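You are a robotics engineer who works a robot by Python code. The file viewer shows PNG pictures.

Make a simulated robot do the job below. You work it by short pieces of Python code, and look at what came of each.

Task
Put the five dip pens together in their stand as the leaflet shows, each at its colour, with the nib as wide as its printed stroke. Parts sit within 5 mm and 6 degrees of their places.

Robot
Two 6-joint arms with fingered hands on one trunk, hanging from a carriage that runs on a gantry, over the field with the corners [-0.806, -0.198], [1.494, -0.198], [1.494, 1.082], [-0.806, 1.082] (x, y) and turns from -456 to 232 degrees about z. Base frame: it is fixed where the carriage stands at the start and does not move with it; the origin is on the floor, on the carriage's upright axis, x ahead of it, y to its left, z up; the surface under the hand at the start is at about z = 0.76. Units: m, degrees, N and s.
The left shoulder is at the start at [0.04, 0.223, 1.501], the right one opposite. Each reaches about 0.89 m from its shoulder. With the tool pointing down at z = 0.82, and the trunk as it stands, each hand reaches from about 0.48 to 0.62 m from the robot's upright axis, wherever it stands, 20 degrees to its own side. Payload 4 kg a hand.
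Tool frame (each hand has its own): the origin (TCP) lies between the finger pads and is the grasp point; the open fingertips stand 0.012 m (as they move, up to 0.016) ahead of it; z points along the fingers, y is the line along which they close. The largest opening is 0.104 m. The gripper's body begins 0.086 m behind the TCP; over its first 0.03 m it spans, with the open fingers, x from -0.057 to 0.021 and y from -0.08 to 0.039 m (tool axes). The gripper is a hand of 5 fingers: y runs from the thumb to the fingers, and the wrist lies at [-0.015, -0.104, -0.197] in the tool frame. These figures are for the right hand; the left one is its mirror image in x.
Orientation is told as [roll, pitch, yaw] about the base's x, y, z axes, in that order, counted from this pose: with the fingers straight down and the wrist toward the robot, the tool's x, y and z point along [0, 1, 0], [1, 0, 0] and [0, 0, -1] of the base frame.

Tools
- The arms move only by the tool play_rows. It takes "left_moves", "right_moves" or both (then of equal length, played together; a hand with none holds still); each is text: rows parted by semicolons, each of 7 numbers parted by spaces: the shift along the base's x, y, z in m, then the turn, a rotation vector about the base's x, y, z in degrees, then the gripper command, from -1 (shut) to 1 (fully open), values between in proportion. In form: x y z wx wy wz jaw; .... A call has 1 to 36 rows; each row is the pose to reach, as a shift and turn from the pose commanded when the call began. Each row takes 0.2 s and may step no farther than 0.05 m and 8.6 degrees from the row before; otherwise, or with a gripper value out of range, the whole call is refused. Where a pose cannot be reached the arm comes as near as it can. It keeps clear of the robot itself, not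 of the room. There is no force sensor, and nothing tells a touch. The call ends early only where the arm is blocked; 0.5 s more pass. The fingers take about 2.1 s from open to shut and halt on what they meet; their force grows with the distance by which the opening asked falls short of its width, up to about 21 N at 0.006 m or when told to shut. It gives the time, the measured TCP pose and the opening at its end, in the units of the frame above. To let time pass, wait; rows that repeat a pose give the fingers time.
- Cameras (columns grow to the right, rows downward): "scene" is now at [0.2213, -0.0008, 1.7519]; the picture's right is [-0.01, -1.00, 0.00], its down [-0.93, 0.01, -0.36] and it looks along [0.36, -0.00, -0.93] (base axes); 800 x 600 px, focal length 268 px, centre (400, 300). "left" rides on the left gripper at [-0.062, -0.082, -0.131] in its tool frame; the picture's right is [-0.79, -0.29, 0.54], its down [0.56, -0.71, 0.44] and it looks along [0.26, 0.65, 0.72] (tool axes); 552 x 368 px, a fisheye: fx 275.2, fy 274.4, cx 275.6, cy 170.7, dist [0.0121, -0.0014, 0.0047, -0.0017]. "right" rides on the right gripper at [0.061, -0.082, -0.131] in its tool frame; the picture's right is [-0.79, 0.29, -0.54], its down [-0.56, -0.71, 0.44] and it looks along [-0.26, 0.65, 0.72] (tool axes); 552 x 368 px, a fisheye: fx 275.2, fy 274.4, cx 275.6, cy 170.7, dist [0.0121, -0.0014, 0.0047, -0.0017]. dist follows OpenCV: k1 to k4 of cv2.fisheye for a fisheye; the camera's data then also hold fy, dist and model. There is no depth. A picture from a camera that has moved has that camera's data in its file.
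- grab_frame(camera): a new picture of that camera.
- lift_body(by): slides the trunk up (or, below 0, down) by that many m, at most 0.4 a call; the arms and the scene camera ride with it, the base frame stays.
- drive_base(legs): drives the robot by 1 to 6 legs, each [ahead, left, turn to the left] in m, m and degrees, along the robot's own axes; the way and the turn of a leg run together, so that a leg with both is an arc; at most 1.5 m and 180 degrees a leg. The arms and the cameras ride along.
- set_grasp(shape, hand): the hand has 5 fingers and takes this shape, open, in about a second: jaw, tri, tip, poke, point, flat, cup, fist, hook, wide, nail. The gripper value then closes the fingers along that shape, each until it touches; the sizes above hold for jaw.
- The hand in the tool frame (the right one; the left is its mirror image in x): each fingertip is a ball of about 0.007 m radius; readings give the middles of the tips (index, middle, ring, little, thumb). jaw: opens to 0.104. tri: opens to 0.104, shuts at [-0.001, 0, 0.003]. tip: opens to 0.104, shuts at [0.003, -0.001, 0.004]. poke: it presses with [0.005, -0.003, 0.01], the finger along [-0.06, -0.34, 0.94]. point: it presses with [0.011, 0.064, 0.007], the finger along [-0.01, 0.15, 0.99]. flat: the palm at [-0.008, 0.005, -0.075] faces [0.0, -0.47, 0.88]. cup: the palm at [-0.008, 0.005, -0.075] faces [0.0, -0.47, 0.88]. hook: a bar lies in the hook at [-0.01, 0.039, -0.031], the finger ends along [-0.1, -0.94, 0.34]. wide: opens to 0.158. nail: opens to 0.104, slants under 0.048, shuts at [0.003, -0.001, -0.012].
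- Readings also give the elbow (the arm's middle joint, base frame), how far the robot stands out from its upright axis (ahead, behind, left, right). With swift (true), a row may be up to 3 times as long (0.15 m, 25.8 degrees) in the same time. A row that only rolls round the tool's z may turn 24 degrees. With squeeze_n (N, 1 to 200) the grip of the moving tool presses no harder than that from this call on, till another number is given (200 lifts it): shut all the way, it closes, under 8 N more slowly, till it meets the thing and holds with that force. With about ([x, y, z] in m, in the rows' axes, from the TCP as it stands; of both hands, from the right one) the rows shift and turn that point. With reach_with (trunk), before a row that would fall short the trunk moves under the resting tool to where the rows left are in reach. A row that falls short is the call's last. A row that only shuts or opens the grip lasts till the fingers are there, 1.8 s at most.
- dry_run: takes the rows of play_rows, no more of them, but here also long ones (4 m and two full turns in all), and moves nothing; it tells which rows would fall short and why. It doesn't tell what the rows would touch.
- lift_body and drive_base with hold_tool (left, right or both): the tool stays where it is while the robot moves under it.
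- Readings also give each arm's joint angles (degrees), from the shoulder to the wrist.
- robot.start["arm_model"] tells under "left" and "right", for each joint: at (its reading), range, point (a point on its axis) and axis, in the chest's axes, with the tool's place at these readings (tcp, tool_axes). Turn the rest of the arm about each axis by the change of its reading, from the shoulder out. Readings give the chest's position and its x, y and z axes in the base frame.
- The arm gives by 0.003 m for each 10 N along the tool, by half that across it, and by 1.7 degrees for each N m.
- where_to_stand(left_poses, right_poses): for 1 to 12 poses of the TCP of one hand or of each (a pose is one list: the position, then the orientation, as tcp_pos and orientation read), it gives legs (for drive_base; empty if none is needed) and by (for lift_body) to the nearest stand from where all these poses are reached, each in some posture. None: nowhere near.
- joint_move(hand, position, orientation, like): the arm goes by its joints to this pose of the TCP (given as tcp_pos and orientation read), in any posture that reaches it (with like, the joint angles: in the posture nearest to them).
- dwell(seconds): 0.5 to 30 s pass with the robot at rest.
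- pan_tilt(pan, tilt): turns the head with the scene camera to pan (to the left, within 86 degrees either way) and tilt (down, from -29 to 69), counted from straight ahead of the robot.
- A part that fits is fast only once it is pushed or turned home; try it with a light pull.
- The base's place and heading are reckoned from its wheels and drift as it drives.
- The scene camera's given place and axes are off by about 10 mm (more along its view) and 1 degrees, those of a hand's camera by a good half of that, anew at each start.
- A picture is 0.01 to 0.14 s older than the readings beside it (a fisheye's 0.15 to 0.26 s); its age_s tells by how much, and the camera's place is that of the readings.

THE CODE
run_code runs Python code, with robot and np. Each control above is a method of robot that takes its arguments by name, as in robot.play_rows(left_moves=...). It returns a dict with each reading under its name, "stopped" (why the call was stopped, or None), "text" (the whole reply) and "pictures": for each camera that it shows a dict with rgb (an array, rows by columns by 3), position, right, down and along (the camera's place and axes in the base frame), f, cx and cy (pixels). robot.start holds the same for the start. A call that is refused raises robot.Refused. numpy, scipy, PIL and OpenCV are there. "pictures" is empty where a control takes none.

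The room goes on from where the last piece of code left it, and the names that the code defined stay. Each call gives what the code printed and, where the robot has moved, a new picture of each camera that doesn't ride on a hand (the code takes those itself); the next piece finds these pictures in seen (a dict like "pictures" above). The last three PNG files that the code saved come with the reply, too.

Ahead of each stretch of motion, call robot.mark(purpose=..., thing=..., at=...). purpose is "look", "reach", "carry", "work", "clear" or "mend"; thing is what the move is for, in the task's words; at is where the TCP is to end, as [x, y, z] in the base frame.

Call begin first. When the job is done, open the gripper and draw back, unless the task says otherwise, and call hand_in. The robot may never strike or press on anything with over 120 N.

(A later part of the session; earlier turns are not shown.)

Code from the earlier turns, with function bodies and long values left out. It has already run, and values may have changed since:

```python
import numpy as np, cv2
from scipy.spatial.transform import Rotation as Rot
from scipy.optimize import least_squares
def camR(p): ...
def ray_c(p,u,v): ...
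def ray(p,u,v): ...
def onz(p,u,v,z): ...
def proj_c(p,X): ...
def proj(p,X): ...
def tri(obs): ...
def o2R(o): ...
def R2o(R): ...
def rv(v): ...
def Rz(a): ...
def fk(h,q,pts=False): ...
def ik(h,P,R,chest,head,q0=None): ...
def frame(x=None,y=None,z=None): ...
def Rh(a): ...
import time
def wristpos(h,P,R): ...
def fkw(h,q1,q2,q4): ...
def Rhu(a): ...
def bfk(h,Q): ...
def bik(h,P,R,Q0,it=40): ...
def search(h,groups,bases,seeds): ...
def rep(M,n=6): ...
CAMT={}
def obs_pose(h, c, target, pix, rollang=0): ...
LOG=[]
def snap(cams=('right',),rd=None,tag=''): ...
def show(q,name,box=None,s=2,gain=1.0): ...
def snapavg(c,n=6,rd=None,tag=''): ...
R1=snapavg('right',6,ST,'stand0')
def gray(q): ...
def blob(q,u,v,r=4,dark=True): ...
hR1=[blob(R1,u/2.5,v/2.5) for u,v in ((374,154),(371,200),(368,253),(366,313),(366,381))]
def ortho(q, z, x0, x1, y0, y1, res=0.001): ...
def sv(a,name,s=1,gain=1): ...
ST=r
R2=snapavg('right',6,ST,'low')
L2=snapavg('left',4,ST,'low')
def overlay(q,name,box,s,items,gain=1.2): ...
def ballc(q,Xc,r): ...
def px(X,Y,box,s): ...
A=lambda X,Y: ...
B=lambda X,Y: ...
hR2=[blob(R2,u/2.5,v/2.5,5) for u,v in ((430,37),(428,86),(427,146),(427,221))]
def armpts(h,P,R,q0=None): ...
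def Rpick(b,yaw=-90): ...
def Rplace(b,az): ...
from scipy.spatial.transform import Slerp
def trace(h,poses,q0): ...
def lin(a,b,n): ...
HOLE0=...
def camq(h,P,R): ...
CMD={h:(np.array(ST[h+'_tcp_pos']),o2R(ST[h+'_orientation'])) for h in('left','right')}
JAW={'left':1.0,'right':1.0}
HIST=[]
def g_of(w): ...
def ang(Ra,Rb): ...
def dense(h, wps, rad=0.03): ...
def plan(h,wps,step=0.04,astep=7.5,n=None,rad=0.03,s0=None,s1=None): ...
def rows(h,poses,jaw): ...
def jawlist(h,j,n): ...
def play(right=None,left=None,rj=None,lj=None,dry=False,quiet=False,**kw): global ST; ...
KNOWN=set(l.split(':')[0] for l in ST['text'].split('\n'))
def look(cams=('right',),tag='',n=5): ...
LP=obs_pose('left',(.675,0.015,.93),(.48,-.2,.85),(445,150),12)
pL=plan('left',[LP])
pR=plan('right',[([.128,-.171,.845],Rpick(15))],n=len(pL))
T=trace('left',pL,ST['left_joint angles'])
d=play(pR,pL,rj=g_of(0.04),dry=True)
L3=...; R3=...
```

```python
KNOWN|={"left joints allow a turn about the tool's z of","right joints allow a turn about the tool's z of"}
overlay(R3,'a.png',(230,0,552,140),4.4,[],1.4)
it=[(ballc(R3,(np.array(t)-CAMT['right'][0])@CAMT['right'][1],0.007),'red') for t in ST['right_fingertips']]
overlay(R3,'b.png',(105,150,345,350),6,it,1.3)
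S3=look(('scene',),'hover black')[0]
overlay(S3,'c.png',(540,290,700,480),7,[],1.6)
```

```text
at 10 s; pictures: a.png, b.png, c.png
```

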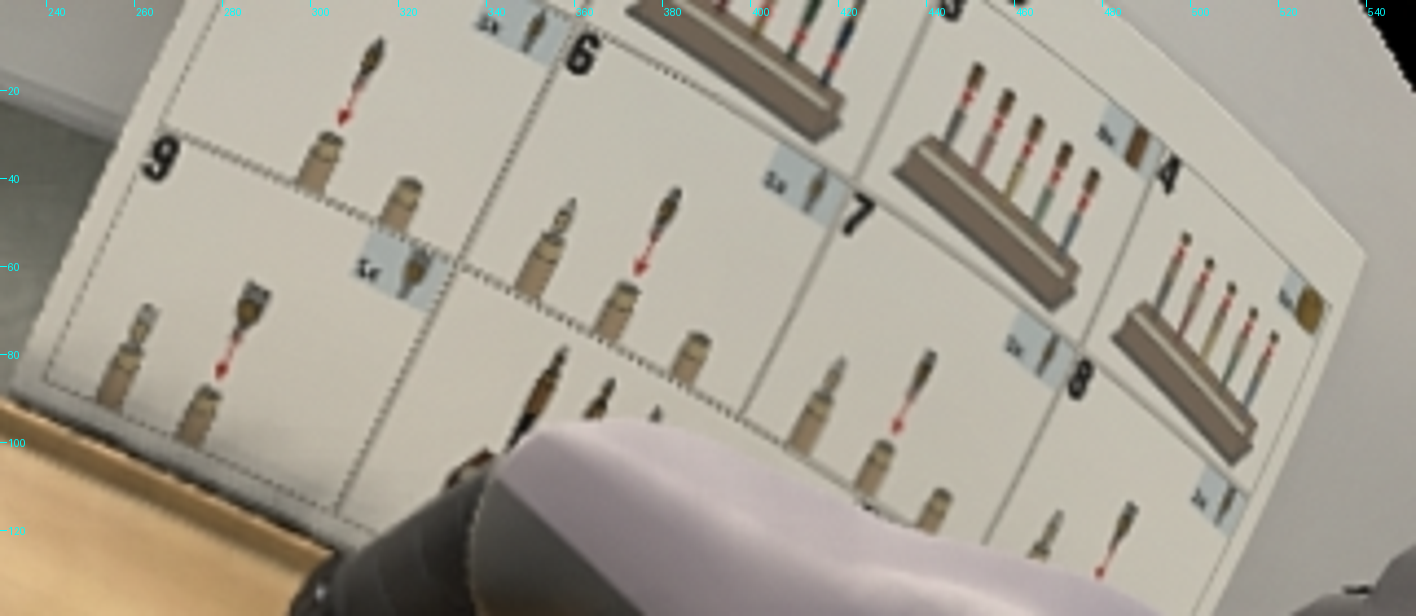

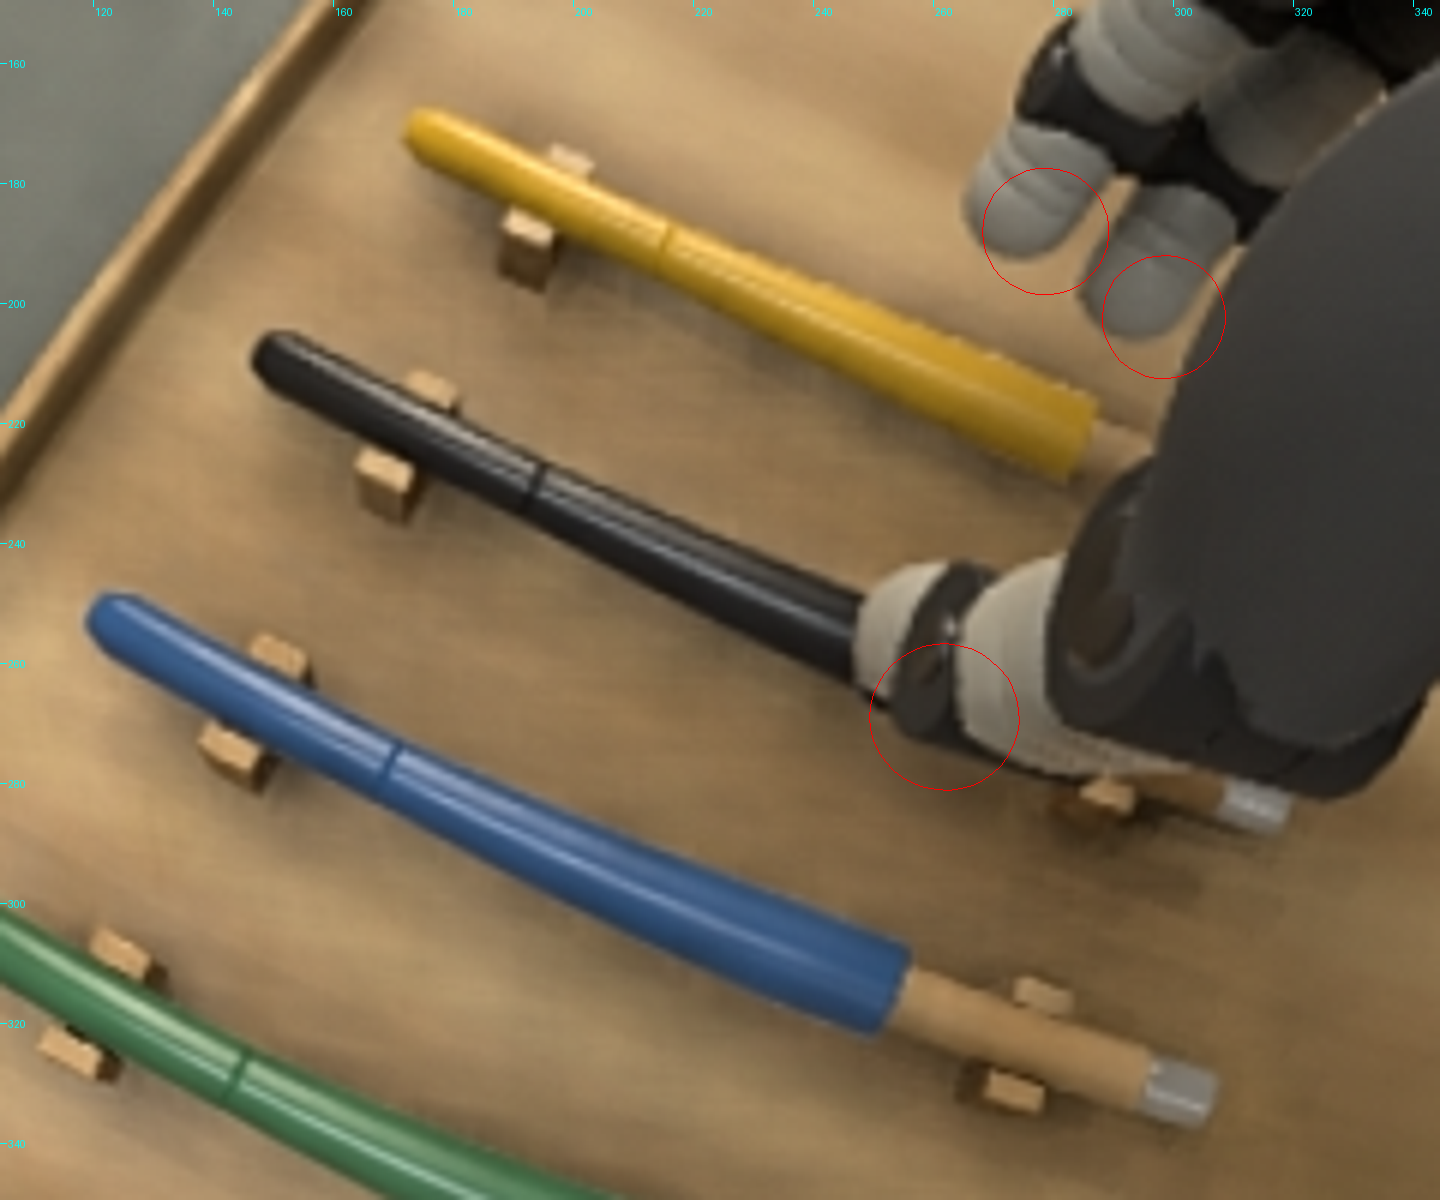

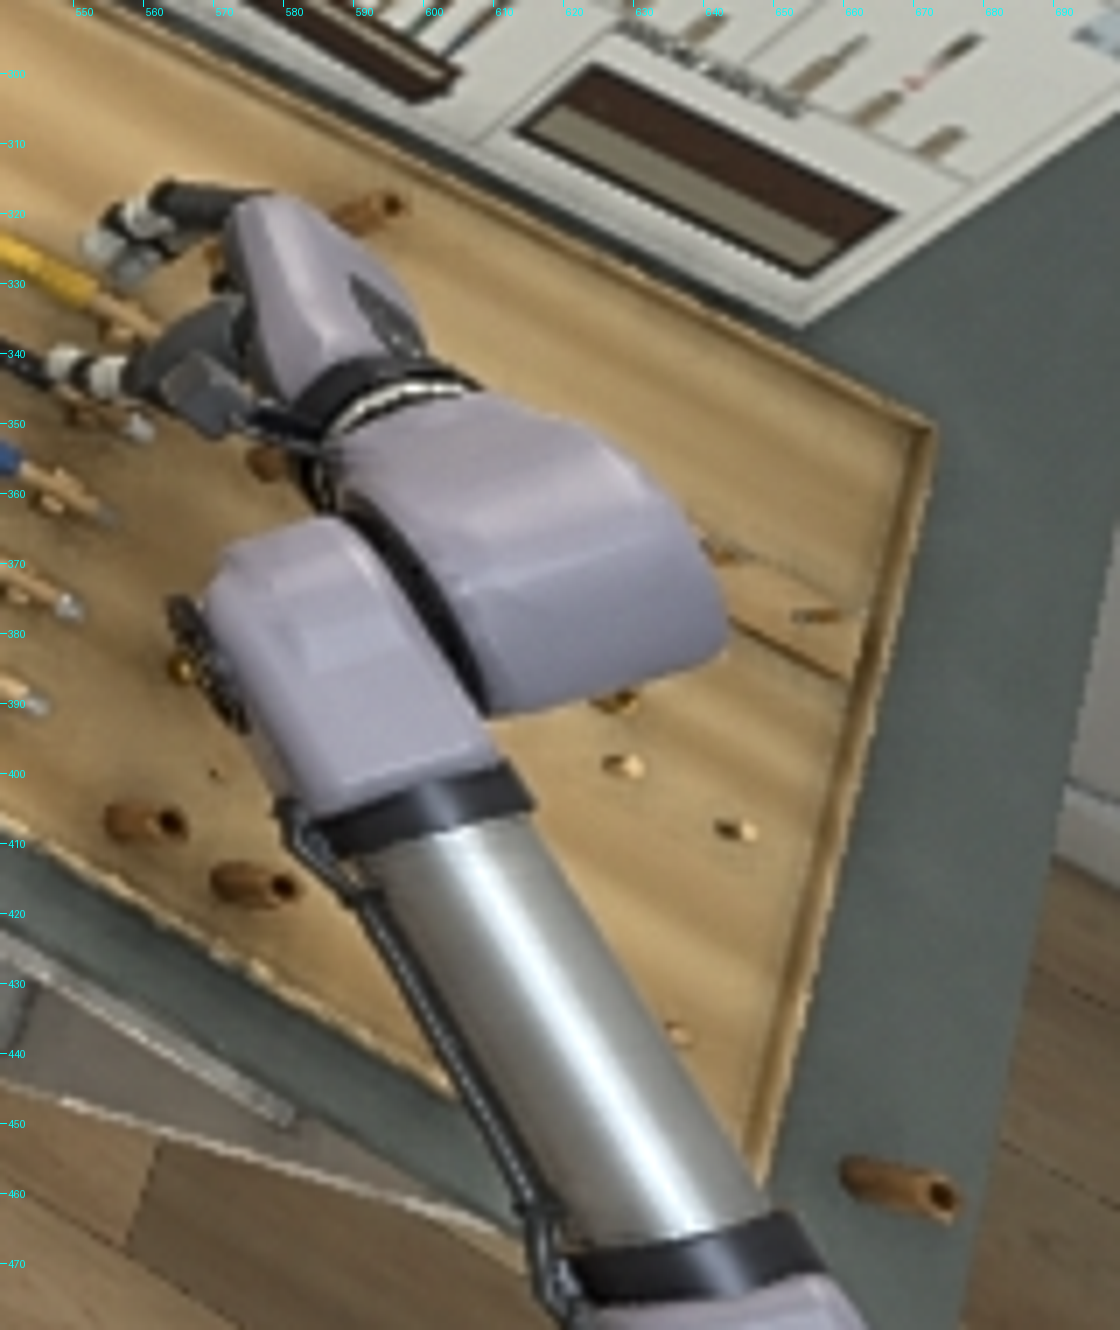

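```python
from scipy.ndimage import map_coordinates,gaussian_filter
from scipy.sparse import lil_matrix
CAM0={h:(CAMT[h][0].copy(),CAMT[h][1].copy()) for h in CAMT}
def rays_c(q,uv):
    uv=np.atleast_2d(uv)
    if q.get('model')=='fisheye':
        x=(uv[:,0]-q['cx'])/q['f'];y=(uv[:,1]-q['cy'])/q['fy'];td=np.hypot(x,y);k=q['dist'];t=td.copy()
        for _ in range(8): t=td/(1+k[0]*t**2+k[1]*t**4+k[2]*t**6+k[3]*t**8)
        s=np.sin(t)/np.maximum(td,1e-12);return np.c_[x*s,y*s,np.cos(t)]
    d=np.c_[(uv[:,0]-q['cx'])/q['f'],(uv[:,1]-q['cy'])/q['f'],np.ones(len(uv))];return d/np.linalg.norm(d,axis=1)[:,None]
def setpose(q,c,C): q.update(position=np.array(c),right=C[:,0],down=C[:,1],along=C[:,2])
def tcp_of(q):
    h=q['cam'];P=np.array(q['rd'][h+'_tcp_pos']);R=o2R(q['rd'][h+'_orientation']);return P,R
def rot(v): return cv2.Rodrigues(np.array(v,float))[0]
def solve(params,fun,loss='soft_l1',**kw):
    keys=list(params);sz=[np.size(params[k]) for k in keys];off=np.r_[0,np.cumsum(sz)]
    un=lambda x:{k:x[off[i]:off[i+1]] for i,k in enumerate(keys)}
    s=least_squares(lambda x:fun(un(x)),np.concatenate([np.ravel(params[k]) for k in keys]).astype(float),loss=loss,f_scale=2.0,x_scale='jac',**kw)
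    try: sd=un(np.sqrt(np.diag(np.linalg.pinv(s.jac.T@s.jac))))
    except Exception: sd=None
    return un(s.x),sd,s
def rod_edges(q,A,d,prof,ss,w=3.0,thr=6,mask=None):
    # silhouette edge points of a turned part with axis A+s*d
    img=q.setdefault('_sm',gaussian_filter(q['rgb'].astype(np.float32),(0.5,0.5,0)));out=[];o=q['position']
    for s in ss:
        X=A+s*d;n=np.cross(d,X-o);n/=np.linalg.norm(n)
        for sg in(-1,1):
            e=proj(q,X+sg*n*prof(s))[0];c=proj(q,X)[0];e2=proj(q,X+d*0.001+sg*n*prof(s))[0];tg=(e2-e)/np.linalg.norm(e2-e);nn=np.array([-tg[1],tg[0]]);nn*=np.sign(nn@(e-c))
            if not(4<e[0]<img.shape[1]-5 and 4<e[1]<img.shape[0]-5):continue
            if mask is not None and mask[int(e[1]),int(e[0])]:continue
            t=np.arange(-w,w+.01,.25);pts=e+t[:,None,None]*nn+np.array([-1,0,1])[None,:,None]*tg
            V=np.stack([map_coordinates(img[...,k],[pts[...,1],pts[...,0]],order=1).mean(1) for k in range(3)],1)
            g=np.linalg.norm(V[4:]-V[:-4],axis=1);i=np.argmax(g)
            if g[i]<thr or i in(0,len(g)-1):continue
            lo,hi=max(0,i-4),min(len(g),i+5);ww=np.clip(g[lo:hi]-0.6*g[i],0,None);tt=(t[2:-2][lo:hi]*ww).sum()/ww.sum()
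            out.append([*(e+tt*nn),sg,s])
    return np.array(out).reshape(-1,4)
def rod_res(o,D,sg,A,d,prof,f=275):
    n=np.cross(d,D);n/=np.linalg.norm(n,axis=1)[:,None];dist=n@(o-A)
    b=D@d;w=A-o;s=(b*(D@w)-d@w)/(1-b*b);rng=np.linalg.norm(A+s[:,None]*d-o,axis=1)
    return (sg*dist-prof(s))/rng*f
def hprof(p): return lambda s:np.where(s<0.1155,np.interp(s,[0,0.045,0.115],[p[0],p[0],p[1]]),np.where(s<0.154,p[2],p[3]))
COL=['red','green','blue','black','yellow']
PT={}
def addpt(n,q,uv,sd=0.4): PT.setdefault(n,{})[q['id']]=(np.array(uv,float),sd)
for i in range(5): addpt('hole%d'%i,R1,hR1[i],.2)
for i in range(1,5): addpt('hole%d'%i,R2,hR2[i-1],.2)
for i,(u,v) in zip((2,3,4),((12,202),(31,265),(60,347))):
    if u>20: addpt('hole%d'%i,R3,blob(R3,u/2.5,v/2.5,8),.3)
for i,(u,v) in enumerate(((952,538),(1071,492),(1180,445),(1276,401),(1358,361))): addpt('hole%d'%i,L3,blob(L3,u/2.5-.3,v/2.5-.3,6),.3)
C=lambda X,Y:px(X,Y,(105,150),6)
A_=lambda X,Y:px(X,Y,(100,160),6);B_=lambda X,Y:px(X,Y,(100,200),7.5)
for n,a,b,c in [('red tail',A_(115,434),B_(110,438),None),('red sh',A_(470,1062),B_(395,958),None),('green tail',A_(345,334),B_(298,348),None),('green sh',A_(682,925),B_(580,845),None),('green top',A_(826,1132),B_(697,1030),None),
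   ('blue tail',A_(553,242),B_(482,264),C(88,612)),('blue top',A_(1003,987),B_(864,915),C(1214,1100)),('black tail',A_(740,164),B_(650,182),C(252,352)),('yellow tail',A_(905,90),B_(812,104),C(405,125)),
   ('blue sh',None,B_(754,738),C(896,993)),('black top',A_(1152,850),None,C(1287,812)),('yellow sh',None,B_(1061,532),C(1087,441))]:
    for q_,x in((R2,a),(R1,b),(R3,c)):
        if x is not None: addpt(n,q_,x,.6)
TIPS=[(R3,0,C(1018,208)),(R3,1,C(1136,287))]
FR=[R1,R2,R3,L3]
EDG={}
def camof(P,q):
    h=q['cam'];p0,r0=tcp_of(q);x=P['f%d'%q['id']];R=rot(x[3:])@r0;he=P[h]
    return p0+x[:3]+R@(CAM0[h][0]+he[:3]),R@CAM0[h][1]@rot(he[3:])
def rodAd(x): d=np.array([-1,x[3],x[4]]);return x[:3],d/np.linalg.norm(d)
def ba_fun(P,dbg=None):
    r=[];cams={q['id']:camof(P,q) for q in FR}
    for h in('left','right'): r+=[P[h][:3]/0.005,P[h][3:]/np.radians(.6)]
    for q in FR: x=P['f%d'%q['id']];r+=[x[:3]/0.0007,x[3:]/np.radians(.07)]
    for n,obs in PT.items():
        X=P['p'+n]
        for i,(uv,sd) in obs.items():
            c,C_=cams[i];e=proj_c(LOG[i],(X-c)@C_)[0]-uv;r.append(e/sd)
            if dbg is not None: dbg[n,i]=e
        if n.split()[0] in COL and EDG:
            A,d=rodAd(P['r'+n.split()[0]]);s={'tail':0,'sh':P['len'][0],'top':P['len'][1]}[n.split()[1]];r.append((A+s*d-X)/0.0003)
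    for (c_,i),(D,sg) in EDG.items():
        c,C_=cams[i];e=rod_res(c,D@C_.T,sg,*rodAd(P['r'+c_]),hprof(P['prof']));r.append(e/0.6)
        if dbg is not None: dbg[c_,i]=np.array([e.mean(),e.std()])
    for q,k,uv in TIPS:
        h=q['cam'];he=P[h];e=proj_c(q,(np.array(q['rd'][h+'_fingertips'][k])-CAM0[h][0]-he[:3])@(CAM0[h][1]@rot(he[3:])))[0]-uv;r.append(e/1.5)
        if dbg is not None: dbg['tip',k,q['id']]=e
    H=np.array([P['phole%d'%i] for i in range(5)]);r.append((H[:,2]-H[:,2].mean())/0.0002);r.append((np.diff(H,2,axis=0)/0.0002).ravel())
    return np.concatenate(r)
PAR={'left':np.zeros(6),'right':np.zeros(6)}
def run_ba(verbose=True):
    global PAR
    for q in FR: PAR.setdefault('f%d'%q['id'],np.zeros(6))
    for n,obs in PT.items():
        if 'p'+n not in PAR: PAR['p'+n]=tri([(LOG[i],*o[0]) for i,o in obs.items()])[0]
    PAR,sd,s=solve(PAR,ba_fun,max_nfev=30)
    for q in FR: setpose(q,*camof(PAR,q))
    for h in CAMT: CAMT[h]=(CAM0[h][0]+PAR[h][:3],CAM0[h][1]@rot(PAR[h][3:]));print(h,(PAR[h][:3]*1000).round(1),np.degrees(PAR[h][3:]).round(2),'sd',(sd[h][:3]*1000).round(1),np.degrees(sd[h][3:]).round(2))
    dbg={};ba_fun(PAR,dbg);return dbg,sd
dbg,sdv=run_ba()
for k,v in dbg.items(): print(k,v.round(1),end='; ')
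print()
for k in PAR:
    if k[0] in'pf':print(k,PAR[k])
```

```text
right [-0.1 -4.8 -6.4] [-0.71  0.22  0.27] sd [1.6 2.3 2.6] [0.26 0.27 0.36]
left [ 4.2 -4.3  0.6] [-0.51  0.11 -0.44] sd [3.7 3.4 3.9] [0.57 0.43 0.26]
('hole0', 5) [-0.1 -0.1]; ('hole0', 11) [0.1 0. ]; ('hole1', 5) [0.1 0.1]; ('hole1', 7) [ 0.1 -0.1]; ('hole1', 11) [-0.1  0. ]; ('hole2', 5) [-0.1  0. ]; ('hole2', 7) [0. 0.]; ('hole2', 11) [-0. -0.]; ('hole3', 5) [0.1 0. ]; ('hole3', 7) [-0.   0.2]; ('hole3', 10) [-0.3  0.1]; ('hole3', 11) [-0.  0.]; ('hole4', 5) [ 0.1 -0.2]; ('hole4', 7) [ 0. -0.]; ('hole4', 10) [-0.   0.1]; ('hole4', 11) [ 0.1 -0. ]; ('red tail', 7) [-0.1 -0. ]; ('red tail', 5) [0.1 0. ]; ('red sh', 7) [-0.1  0.3]; ('red sh', 5) [ 0.2 -0.5]; ('green tail', 7) [-0.1 -0.1]; ('green tail', 5) [0.2 0.1]; ('green sh', 7) [ 0.  -0.2]; ('green sh', 5) [-0.   0.3]; ('green top', 7) [-0.   0.1]; ('green top', 5) [ 0.  -0.1]; ('blue tail', 7) [ 0.2 -0.1]; ('blue tail', 5) [-0.6  0.2]; ('blue tail', 10) [ 0.1 -0.1]; ('blue top', 7) [-0.  -0.1]; ('blue top', 5) [0.6 0.1]; ('blue top', 10) [-0.2  0.2]; ('black tail', 7) [-0.1 -0.2]; ('black tail', 5) [-0.4  0.5]; ('black tail', 10) [ 0.2 -0.2]; ('yellow tail', 7) [-0.3  0.2]; ('yellow tail', 5) [-0.6  0.5]; ('yellow tail', 10) [ 0.2 -0.6]; ('blue sh', 5) [-0.3 -0.2]; ('blue sh', 10) [ 0.2 -0. ]; ('black top', 7) [0.2 0.2]; ('black top', 10) [-0.2 -0. ]; ('yellow sh', 5) [-0.   0.2]; ('yellow sh', 10) [-0.  -0.1]; ('tip', 0, 10) [ 0.4 -1.1]; ('tip', 1, 10) [-0.2 -0.6]; 
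f5 [ 0.0001 -0.0003  0.0002 -0.0002 -0.0003 -0.0003]
f7 [-0.0011 -0.0003 -0.0004 -0.      0.0005 -0.0009]
f10 [ 0.0008  0.0006  0.0003 -0.0001 -0.0002  0.0012]
f11 [ 0.0001  0.     -0.0001  0.0001  0.0001 -0.    ]
phole0 [ 0.564  -0.2369  0.8001]
phole1 [ 0.5128 -0.2156  0.8001]
phole2 [ 0.4616 -0.1943  0.8001]
phole3 [ 0.4103 -0.1731  0.8001]
phole4 [ 0.359  -0.1518  0.8   ]
pred tail [ 0.2242 -0.0334  0.7721]
pred sh [ 0.1077 -0.0308  0.7801]
pgreen tail [ 0.2239 -0.0786  0.7722]
pgreen sh [ 0.1061 -0.0764  0.775 ]
pgreen top [ 0.0616 -0.0745  0.7799]
pblue tail [ 0.2226 -0.1215  0.7776]
pblue top [ 0.059  -0.1219  0.7735]
pblack tail [ 0.2222 -0.1657  0.7774]
pyellow tail [ 0.2222 -0.2111  0.7772]
pblue sh [ 0.1061 -0.1223  0.7732]
pblack top [ 0.0585 -0.1678  0.772 ]
pyellow sh [ 0.1059 -0.2123  0.7749]
at 10 s; pictures: none, as the robot has not moved
```

```python
for c_,y in zip(COL,(-.0325,-.0775,-.122,-.1665,-.2115)): PAR['r'+c_]=np.array([0.2225,y,0.7745,0,0])
PAR['prof']=np.array([.004,.0068,.0045,.004]);PAR['len']=np.array([.1155,.163])
def handmask(q,poly=None):
    m=np.zeros(q['rgb'].shape[:2],np.uint8)
    cv2.fillPoly(m,[np.array(poly,np.int32)],1);return m
mopen=handmask(R1,[(270,150),(300,112),(345,90),(552,60),(552,368),(455,368),(450,300),(400,245),(345,275),(325,292),(285,312),(250,325),(226,322),(226,290),(245,262),(270,250),(280,222),(300,180)])
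m40=handmask(R1,[(260,185),(295,122),(345,90),(552,60),(552,368),(455,368),(450,300),(400,245),(345,275),(330,288),(280,284),(255,278),(242,262),(246,240),(278,236),(296,215),(283,205)])
ss=np.r_[np.arange(.007,.042,.004),np.arange(.049,.112,.004),np.arange(.119,.152,.004),[.157,.160]];ss=ss[(abs(ss-.023)>.005)&(abs(ss-.138)>.006)]
for itn in range(2):
    for q,m in((R1,mopen),(R2,mopen),(R3,m40)):
        for c_ in COL:
            E=rod_edges(q,*rodAd(PAR['r'+c_]),hprof(PAR['prof']),ss,w=2.5,mask=m)
            if len(E)>5: EDG[c_,q['id']]=(rays_c(q,E[:,:2]),E[:,2]);q['E'+c_]=E
    dbg,sdv=run_ba()
for k,v in dbg.items():
    if k[0] in COL or k[0]=='tip': print(k,v.round(2),end='; ')
print()
for k in PAR:
    if k[0] in'rf' or k in('prof','len') or 'hole' in k:print(k,PAR[k],sdv[k])
it=[(e[None,:2],'cyan') for c_ in COL if 'E'+c_ in R3 for e in R3['E'+c_]]
it+=[(ballc(R3,(np.array(t)-CAMT['right'][0])@CAMT['right'][1],0.007),'red') for t in ST['right_fingertips']]
overlay(R3,'b.png',(105,150,345,350),6,it,1.3)
```

```text
right [-0.9 -4.7 -6. ] [-0.6   0.11  0.28] sd [1.6 2.3 2.6] [0.25 0.26 0.36]
left [ 4.9 -4.8 -0.1] [-0.55  0.08 -0.46] sd [3.7 3.5 3.8] [0.58 0.43 0.26]
right [-0.7 -5.1 -6.2] [-0.55  0.12  0.28] sd [1.6 2.3 2.6] [0.24 0.26 0.36]
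left [ 5.1 -4.9 -0.7] [-0.55  0.08 -0.47] sd [3.7 3.5 3.8] [0.58 0.43 0.26]
('red', 5) [-0.51  0.63]; ('green', 5) [-0.36  0.65]; ('blue', 5) [-0.16  0.53]; ('black', 5) [-0.07  0.43]; ('yellow', 5) [-0.27  0.6 ]; ('red', 7) [0.02 0.38]; ('green', 7) [0.18 0.43]; ('blue', 7) [0.22 0.49]; ('black', 7) [0.12 0.43]; ('yellow', 7) [0.02 0.78]; ('green', 10) [-0.15  0.43]; ('blue', 10) [0.07 0.51]; ('black', 10) [0.22 0.63]; ('yellow', 10) [-0.16  0.71]; ('tip', 0, 10) [ 0.36 -1.23]; ('tip', 1, 10) [-0.17 -0.69]; 
right [-0.0007 -0.0051 -0.0062 -0.0096  0.0021  0.0049] [0.0016 0.0023 0.0026 0.0043 0.0045 0.0063]
f5 [-0.0001 -0.0002  0.0004  0.0001 -0.0001 -0.0007] [0.0006 0.0006 0.0007 0.0012 0.0011 0.0009]
f7 [-0.001  -0.0006 -0.0008 -0.      0.0003 -0.0002] [0.0006 0.0006 0.0006 0.0012 0.0011 0.001 ]
f10 [ 0.0009  0.0008  0.0004 -0.0003 -0.0001  0.0008] [0.0008 0.0007 0.0007 0.0012 0.0012 0.0011]
f11 [ 0.0001  0.     -0.0001  0.0001  0.0001 -0.    ] [0.0007 0.0007 0.0007 0.0012 0.0012 0.0012]
phole0 [ 0.5654 -0.2365  0.8   ] [0.0024 0.0041 0.0032]
phole1 [ 0.514  -0.2152  0.8   ] [0.0021 0.0037 0.0032]
phole2 [ 0.4625 -0.194   0.8   ] [0.0018 0.0034 0.0032]
phole3 [ 0.411  -0.1728  0.8   ] [0.0016 0.0031 0.0032]
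phole4 [ 0.3595 -0.1516  0.8   ] [0.0013 0.0029 0.0032]
rred [ 0.2238 -0.032   0.7713  0.0002  0.0078] [0.0016 0.0024 0.0059 0.0107 0.0627]
rgreen [ 0.2239 -0.0762  0.7754 -0.0024  0.0087] [0.0013 0.0024 0.0032 0.0075 0.0125]
rblue [ 0.2241 -0.1215  0.7738  0.002   0.0281] [0.0012 0.0024 0.0033 0.0078 0.0134]
rblack [ 0.2242 -0.1669  0.7728  0.0024  0.0306] [0.0012 0.0026 0.0036 0.0119 0.022 ]
ryellow [ 0.2233 -0.2127  0.7734  0.0031  0.0186] [0.0013 0.003  0.0041 0.0267 0.043 ]
prof [0.0038 0.0073 0.004  0.0031] [0.0001 0.0001 0.0001 0.0002]
len [0.1171 0.163 ] [0.0007 0.001 ]
at 10 s; pictures: b.png
```

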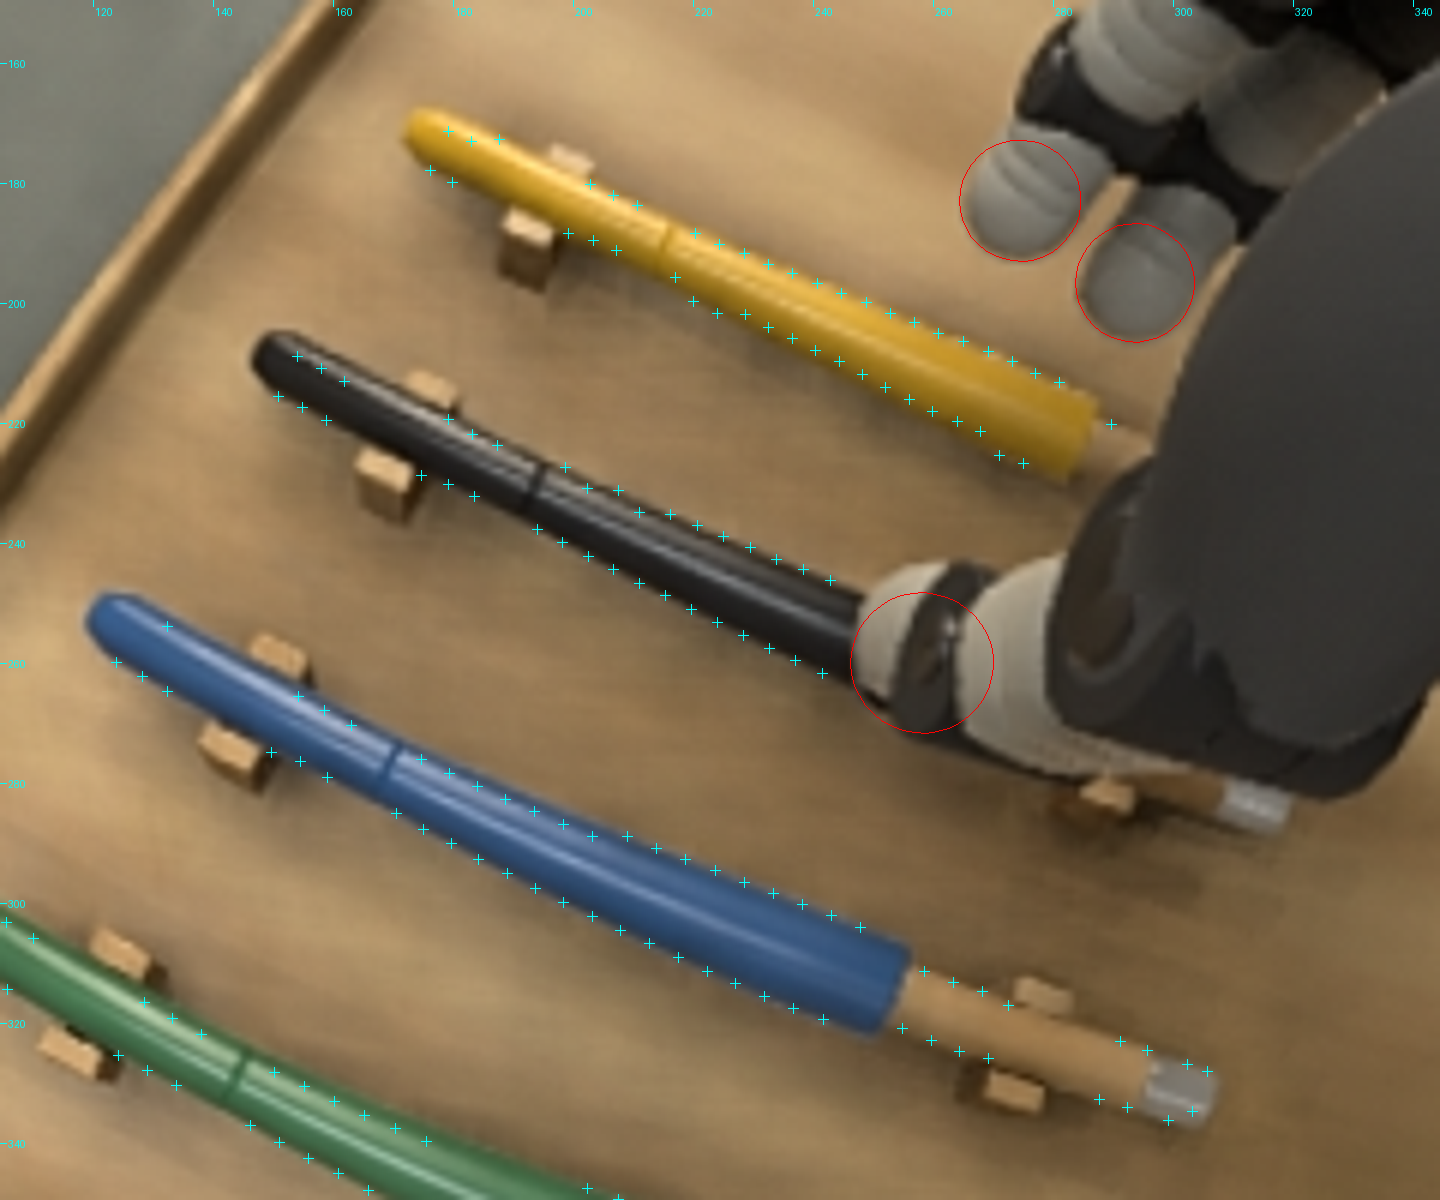

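```python
ss=np.r_[np.arange(.007,.042,.003),np.arange(.049,.112,.003)];ss=ss[(abs(ss-.023)>.005)]
_ba0=ba_fun
def ba_fun(P,dbg=None):
    Hs=np.array([P['r'+c] for c in COL]);r=[_ba0(P,dbg),(Hs[:,2]-Hs[:,2].mean())/.0002,(Hs[:,4]-Hs[:,4].mean())/.002,Hs[:,4]/.01,Hs[:,3]/.004,np.diff(Hs[:,1],2)/.0004,(P['prof'][2:]-[.0045,.004])/.001]
    return np.concatenate(r)
addpt('cr top',R3,C(403,482),.6);addpt('cr top',R2,A_(775,310),.6);addpt('cr bot',R3,C(402,521),.6);addpt('cr bot',R2,A_(752,325),.6)
addpt('cy top',R3,C(546,248),.6);addpt('cy top',R2,A_(938,231),.6);addpt('cy bot',R3,C(543,292),.6);addpt('cy bot',R2,A_(913,248),.6)
for itn in range(2):
    for q,m in((R1,mopen),(R2,mopen),(R3,m40)):
        for c_ in COL:
            E=rod_edges(q,*rodAd(PAR['r'+c_]),hprof(PAR['prof']),ss,w=1.75,mask=m)
            if len(E)>5: EDG[c_,q['id']]=(rays_c(q,E[:,:2]),E[:,2]);q['E'+c_]=E
    dbg,sdv=run_ba()
for k in PAR:
    if k[0] in'r' or k in('prof','len') or k[:2]=='pc':print(k,PAR[k],sdv[k])
def drop(q,uv_top,uv_bot,ztop):
    X=onz(q,*uv_top,ztop);zs=np.arange(ztop-.05,ztop,.0001);e=np.linalg.norm(proj(q,np.c_[np.tile(X[:2],(len(zs),1)),zs])-uv_bot,axis=1);return X,zs[e.argmin()],e.min()
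print(drop(R3,C(403,482),C(402,521),PAR['pcr top'][2]),drop(R3,C(546,248),C(543,292),PAR['pcy top'][2]))
print('stand',drop(R2,(482/2.5-.5,277/2.5-.5),(461/2.5-.5,320/2.5-.5),.8))
it=[(ballc(R2,(np.array(t)-CAMT['right'][0])@CAMT['right'][1],0.007),'red') for t in R2['rd']['right_fingertips']]
overlay(R2,'a.png',(210,110,400,340),5,it,1.6)
```

```text
right [-0.3 -4.5 -6. ] [-0.69  0.22  0.43] sd [1.4 2.2 2.6] [0.19 0.18 0.15]
left [ 5.2 -3.9  0.3] [-0.47  0.13 -0.41] sd [3.4 3.1 3.7] [0.54 0.42 0.24]
right [-0.2 -4.6 -6. ] [-0.7   0.26  0.38] sd [1.4 2.2 2.6] [0.18 0.18 0.15]
left [ 5.4 -4.   0.5] [-0.5   0.11 -0.41] sd [3.4 3.1 3.7] [0.55 0.42 0.24]
right [-0.0002 -0.0046 -0.006  -0.0122  0.0046  0.0067] [0.0014 0.0022 0.0026 0.0032 0.0031 0.0026]
rred [ 0.224  -0.0315  0.7747 -0.001  -0.001 ] [0.0011 0.0022 0.0031 0.0025 0.0043]
rgreen [ 0.2239 -0.0768  0.7747  0.0002 -0.0011] [0.0011 0.0022 0.003  0.0023 0.0041]
rblue [ 0.2236 -0.122   0.7747 -0.0006 -0.0005] [0.001  0.0022 0.0031 0.0022 0.0042]
rblack [ 0.2234 -0.1672  0.7746  0.0008 -0.0011] [0.0011 0.0023 0.0031 0.0025 0.0042]
ryellow [ 0.2224 -0.2127  0.7747 -0.0008 -0.001 ] [0.0011 0.0024 0.0031 0.0029 0.0041]
prof [0.004  0.0073 0.0045 0.004 ] [0.     0.0001 0.001  0.001 ]
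len [0.117  0.1638] [0.0007 0.0009]
pcr top [ 0.195  -0.1617  0.7692] [0.0012 0.0029 0.005 ]
pcr bot [ 0.1941 -0.159   0.7618] [0.0012 0.0028 0.0049]
pcy top [ 0.1934 -0.2053  0.7712] [0.0013 0.004  0.0059]
pcy bot [ 0.1925 -0.2035  0.7617] [0.0013 0.0038 0.006 ]
(array([ 0.1955, -0.162 ,  0.7692]), np.float64(0.7534786686825631), np.float64(0.34165747044181694)) (array([ 0.1938, -0.2056,  0.7712]), np.float64(0.7572245723143481), np.float64(0.6273353818566391))
stand (array([ 0.3201, -0.1662,  0.8   ]), np.float64(0.7625999999999986), np.float64(0.6932725998770949))
at 10 s; pictures: a.png
```

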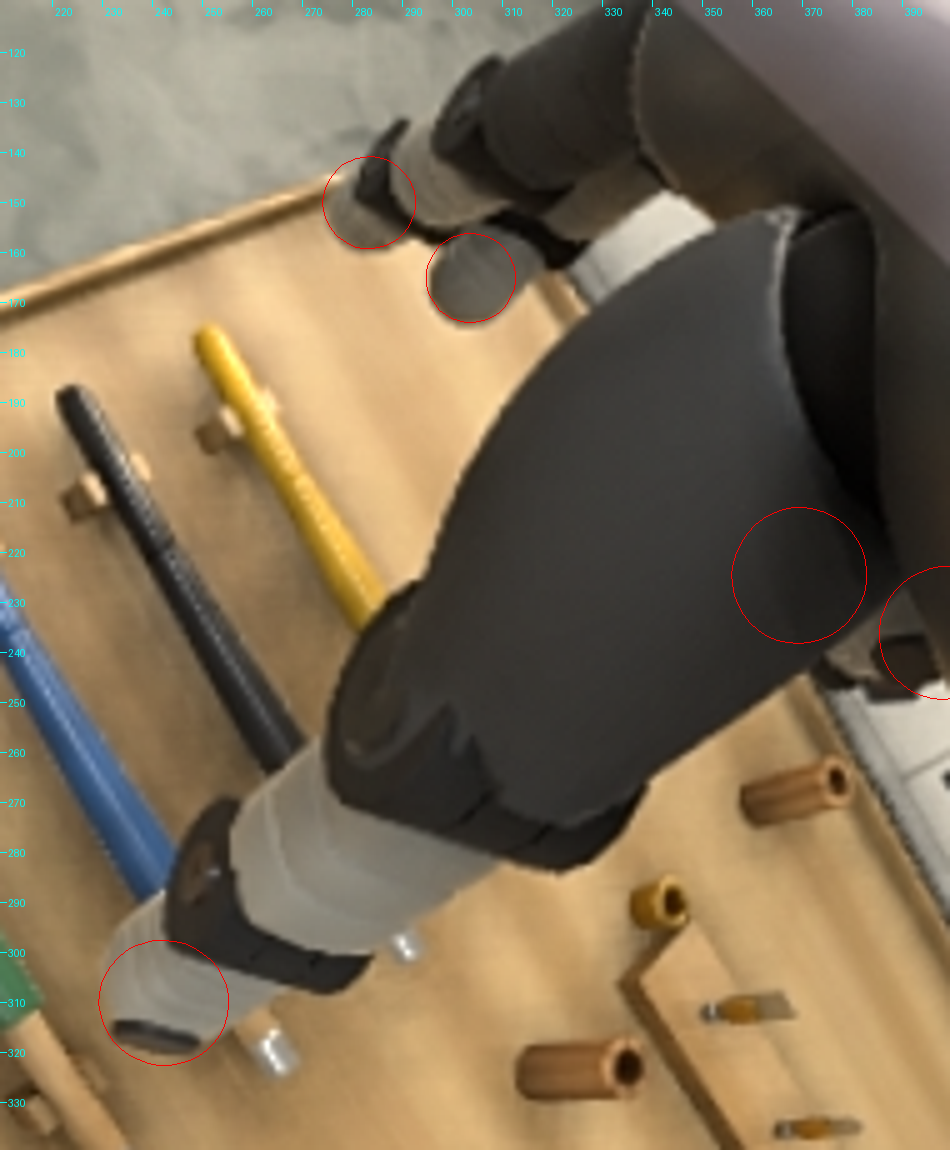

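```python
TIPS+=[(R2,0,(283,149.5)),(R2,1,(304,164.7)),(R2,4,(242,308.8))]
dbg,sdv=run_ba();print(PAR['rblack'])
def true_tcp(q):
    h=q['cam'];R=camR(q)@CAMT[h][1].T;return q['position']-R@CAMT[h][0],R
off=true_tcp(R3)[0]-R3['cmd'][0];print('off',off)
G0=np.array([PAR['rblack'][0]-.100,PAR['rblack'][1]-.0007,PAR['rblack'][2]+.0015]);print(G0)
robot.mark(purpose="reach",thing="black pen holder",at=list(G0))
play(plan('right',[(G0-off,Rpick(15))],step=.025,s1=.2),rj=g_of(.032))
R4,=look(('right',),'at black')
def nominal(q):
    P,R=tcp_of(q);h=q['cam'];setpose(q,P+R@CAMT[h][0],R@CAMT[h][1])
nominal(R4)
def rod_outline(q,A,d,prof,ss):
    o=q['position'];X=A+np.outer(ss,d);n=np.cross(d,X-o);n/=np.linalg.norm(n,axis=1)[:,None];r=prof(np.array(ss))[:,None]
    return [proj(q,X+n*r),proj(q,X-n*r)]
def tipitems(q): h=q['cam'];return [(ballc(q,(np.array(t)-CAMT[h][0])@CAMT[h][1],0.007),'red') for t in np.array(q['rd'][h+'_fingertips'])[[0,1,4]]]
SS=np.linspace(.002,.163,80)
it=tipitems(R4)+[(l,'cyan') for c_ in COL for l in rod_outline(R4,*rodAd(PAR['r'+c_]),hprof(PAR['prof']),SS)]
overlay(R4,'a.png',(60,90,400,368),4,it,1.4)
```

```text
right [-0.3 -5.1 -6.4] [-0.69  0.24  0.39] sd [0.9 1.1 1.4] [0.18 0.17 0.14]
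left [ 5.1 -4.1  0.1] [-0.48  0.12 -0.42] sd [3.2 3.  2.9] [0.53 0.42 0.23]
[ 0.2232 -0.1667  0.775   0.0008 -0.0011]
off [-0.0005  0.0006 -0.0008]
[ 0.1232 -0.1674  0.7765]
right n 6 t 11.5 pos [0.1243, -0.1736, 0.7892] err mm [ 0.6 -5.5 11.9] deg [-2.1   0.09  0.5 ] w 0.0298 q [-20.6, 33.2, 0.0, 95.1, 12.7, -35.1, 52.0] chest [0.3141, 0.415, 1.34]
at 11 s; pictures: scene, a.png
```

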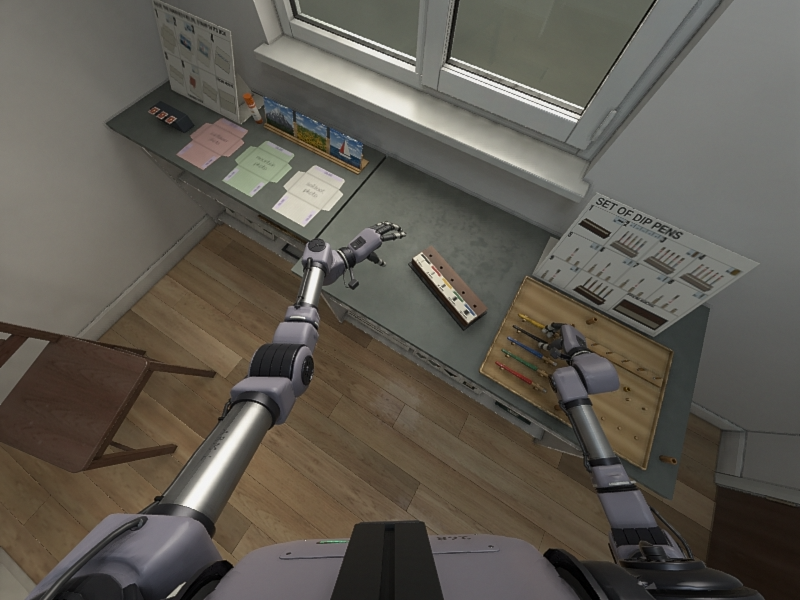

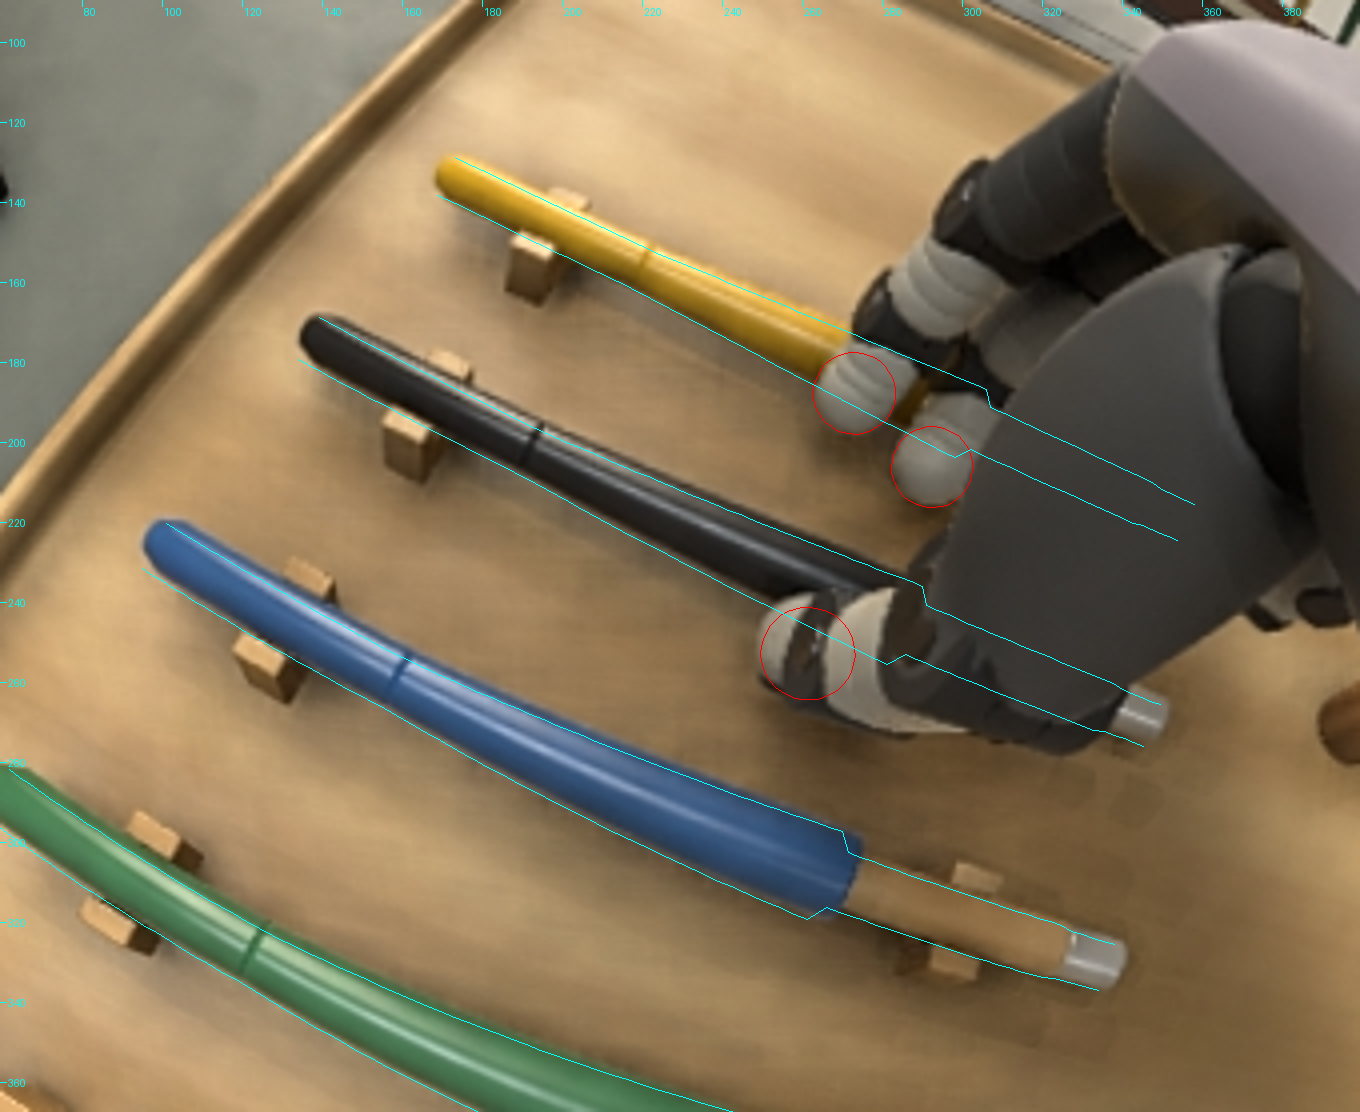

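```python
print(ST['text'])
g=robot.grab_frame(camera='right')['pictures']['right'];Rn=camR(g)@CAM0['right'][1].T;print(g['position']-Rn@CAM0['right'][0],R2o(Rn),R2o(CMD['right'][1]))
S4,R4b,L4=look(('scene','right','left'),'at black')
overlay(S4,'a.png',(490,295,650,440),8,[],1.5)
show(R4b,'b.png',s=2.5,gain=1.3)
overlay(L4,'c.png',(450,40,552,170),8,[],1.5)
```

```text
clock: 11.5
left_tcp_pos: [0.6679, -0.1484, 0.8783]
left_orientation: [-17.9, -42.7, -98.4]
left_gripper_width: 0.1037
left_shape: jaw
left_fingertips: [[-0.0113, 0.0572, 0.0031], [0.0106, 0.0597, 0.0038], [0.0308, 0.0586, 0.0009], [0.0548, 0.0559, -0.0178], [0.0006, -0.0584, 0.0024]]
left_joint angles: [38.8, -4.0, 0.0, 40.0, 84.6, -51.6, -84.2]
left_elbow: [0.6315, 0.2908, 1.0912]
right_tcp_pos: [0.1243, -0.1736, 0.7892]
right_orientation: [14.9, -2.1, -89.5]
right_gripper_width: 0.0298
right_shape: tri
right_fingertips: [[0.0073, 0.0232, 0.0041], [-0.0104, 0.018, 0.0026], [-0.0256, -0.0069, -0.0551], [-0.0431, -0.0102, -0.0619], [-0.0001, -0.0239, 0.0028]]
right_joint angles: [-20.6, 33.2, 0.0, 95.1, 12.7, -35.1, 52.0]
right_elbow: [-0.0509, 0.2223, 1.0618]
right joints allow a turn about the tool's z of: [160.0, -30.0]
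trunk travel left (down, up): [-0.594, 0.206]
robot x, y, heading: [0.3104, 0.4177, -57.2]
stands out: [0.745, 0.098, 0.282, 0.557]
chest position: [0.3141, 0.415, 1.34]
chest axes: [[0.5387, -0.8425, 0.0005], [0.8425, 0.5387, -0.0008], [0.0004, 0.0009, 1.0]]
head pan, tilt: [-0.7, 68.8]
[ 0.1231 -0.1735  0.7881] [ 14.9086  -2.0879 -89.5781] [ 15.   0. -90.]
at 11 s; pictures: a.png, b.png, c.png
```

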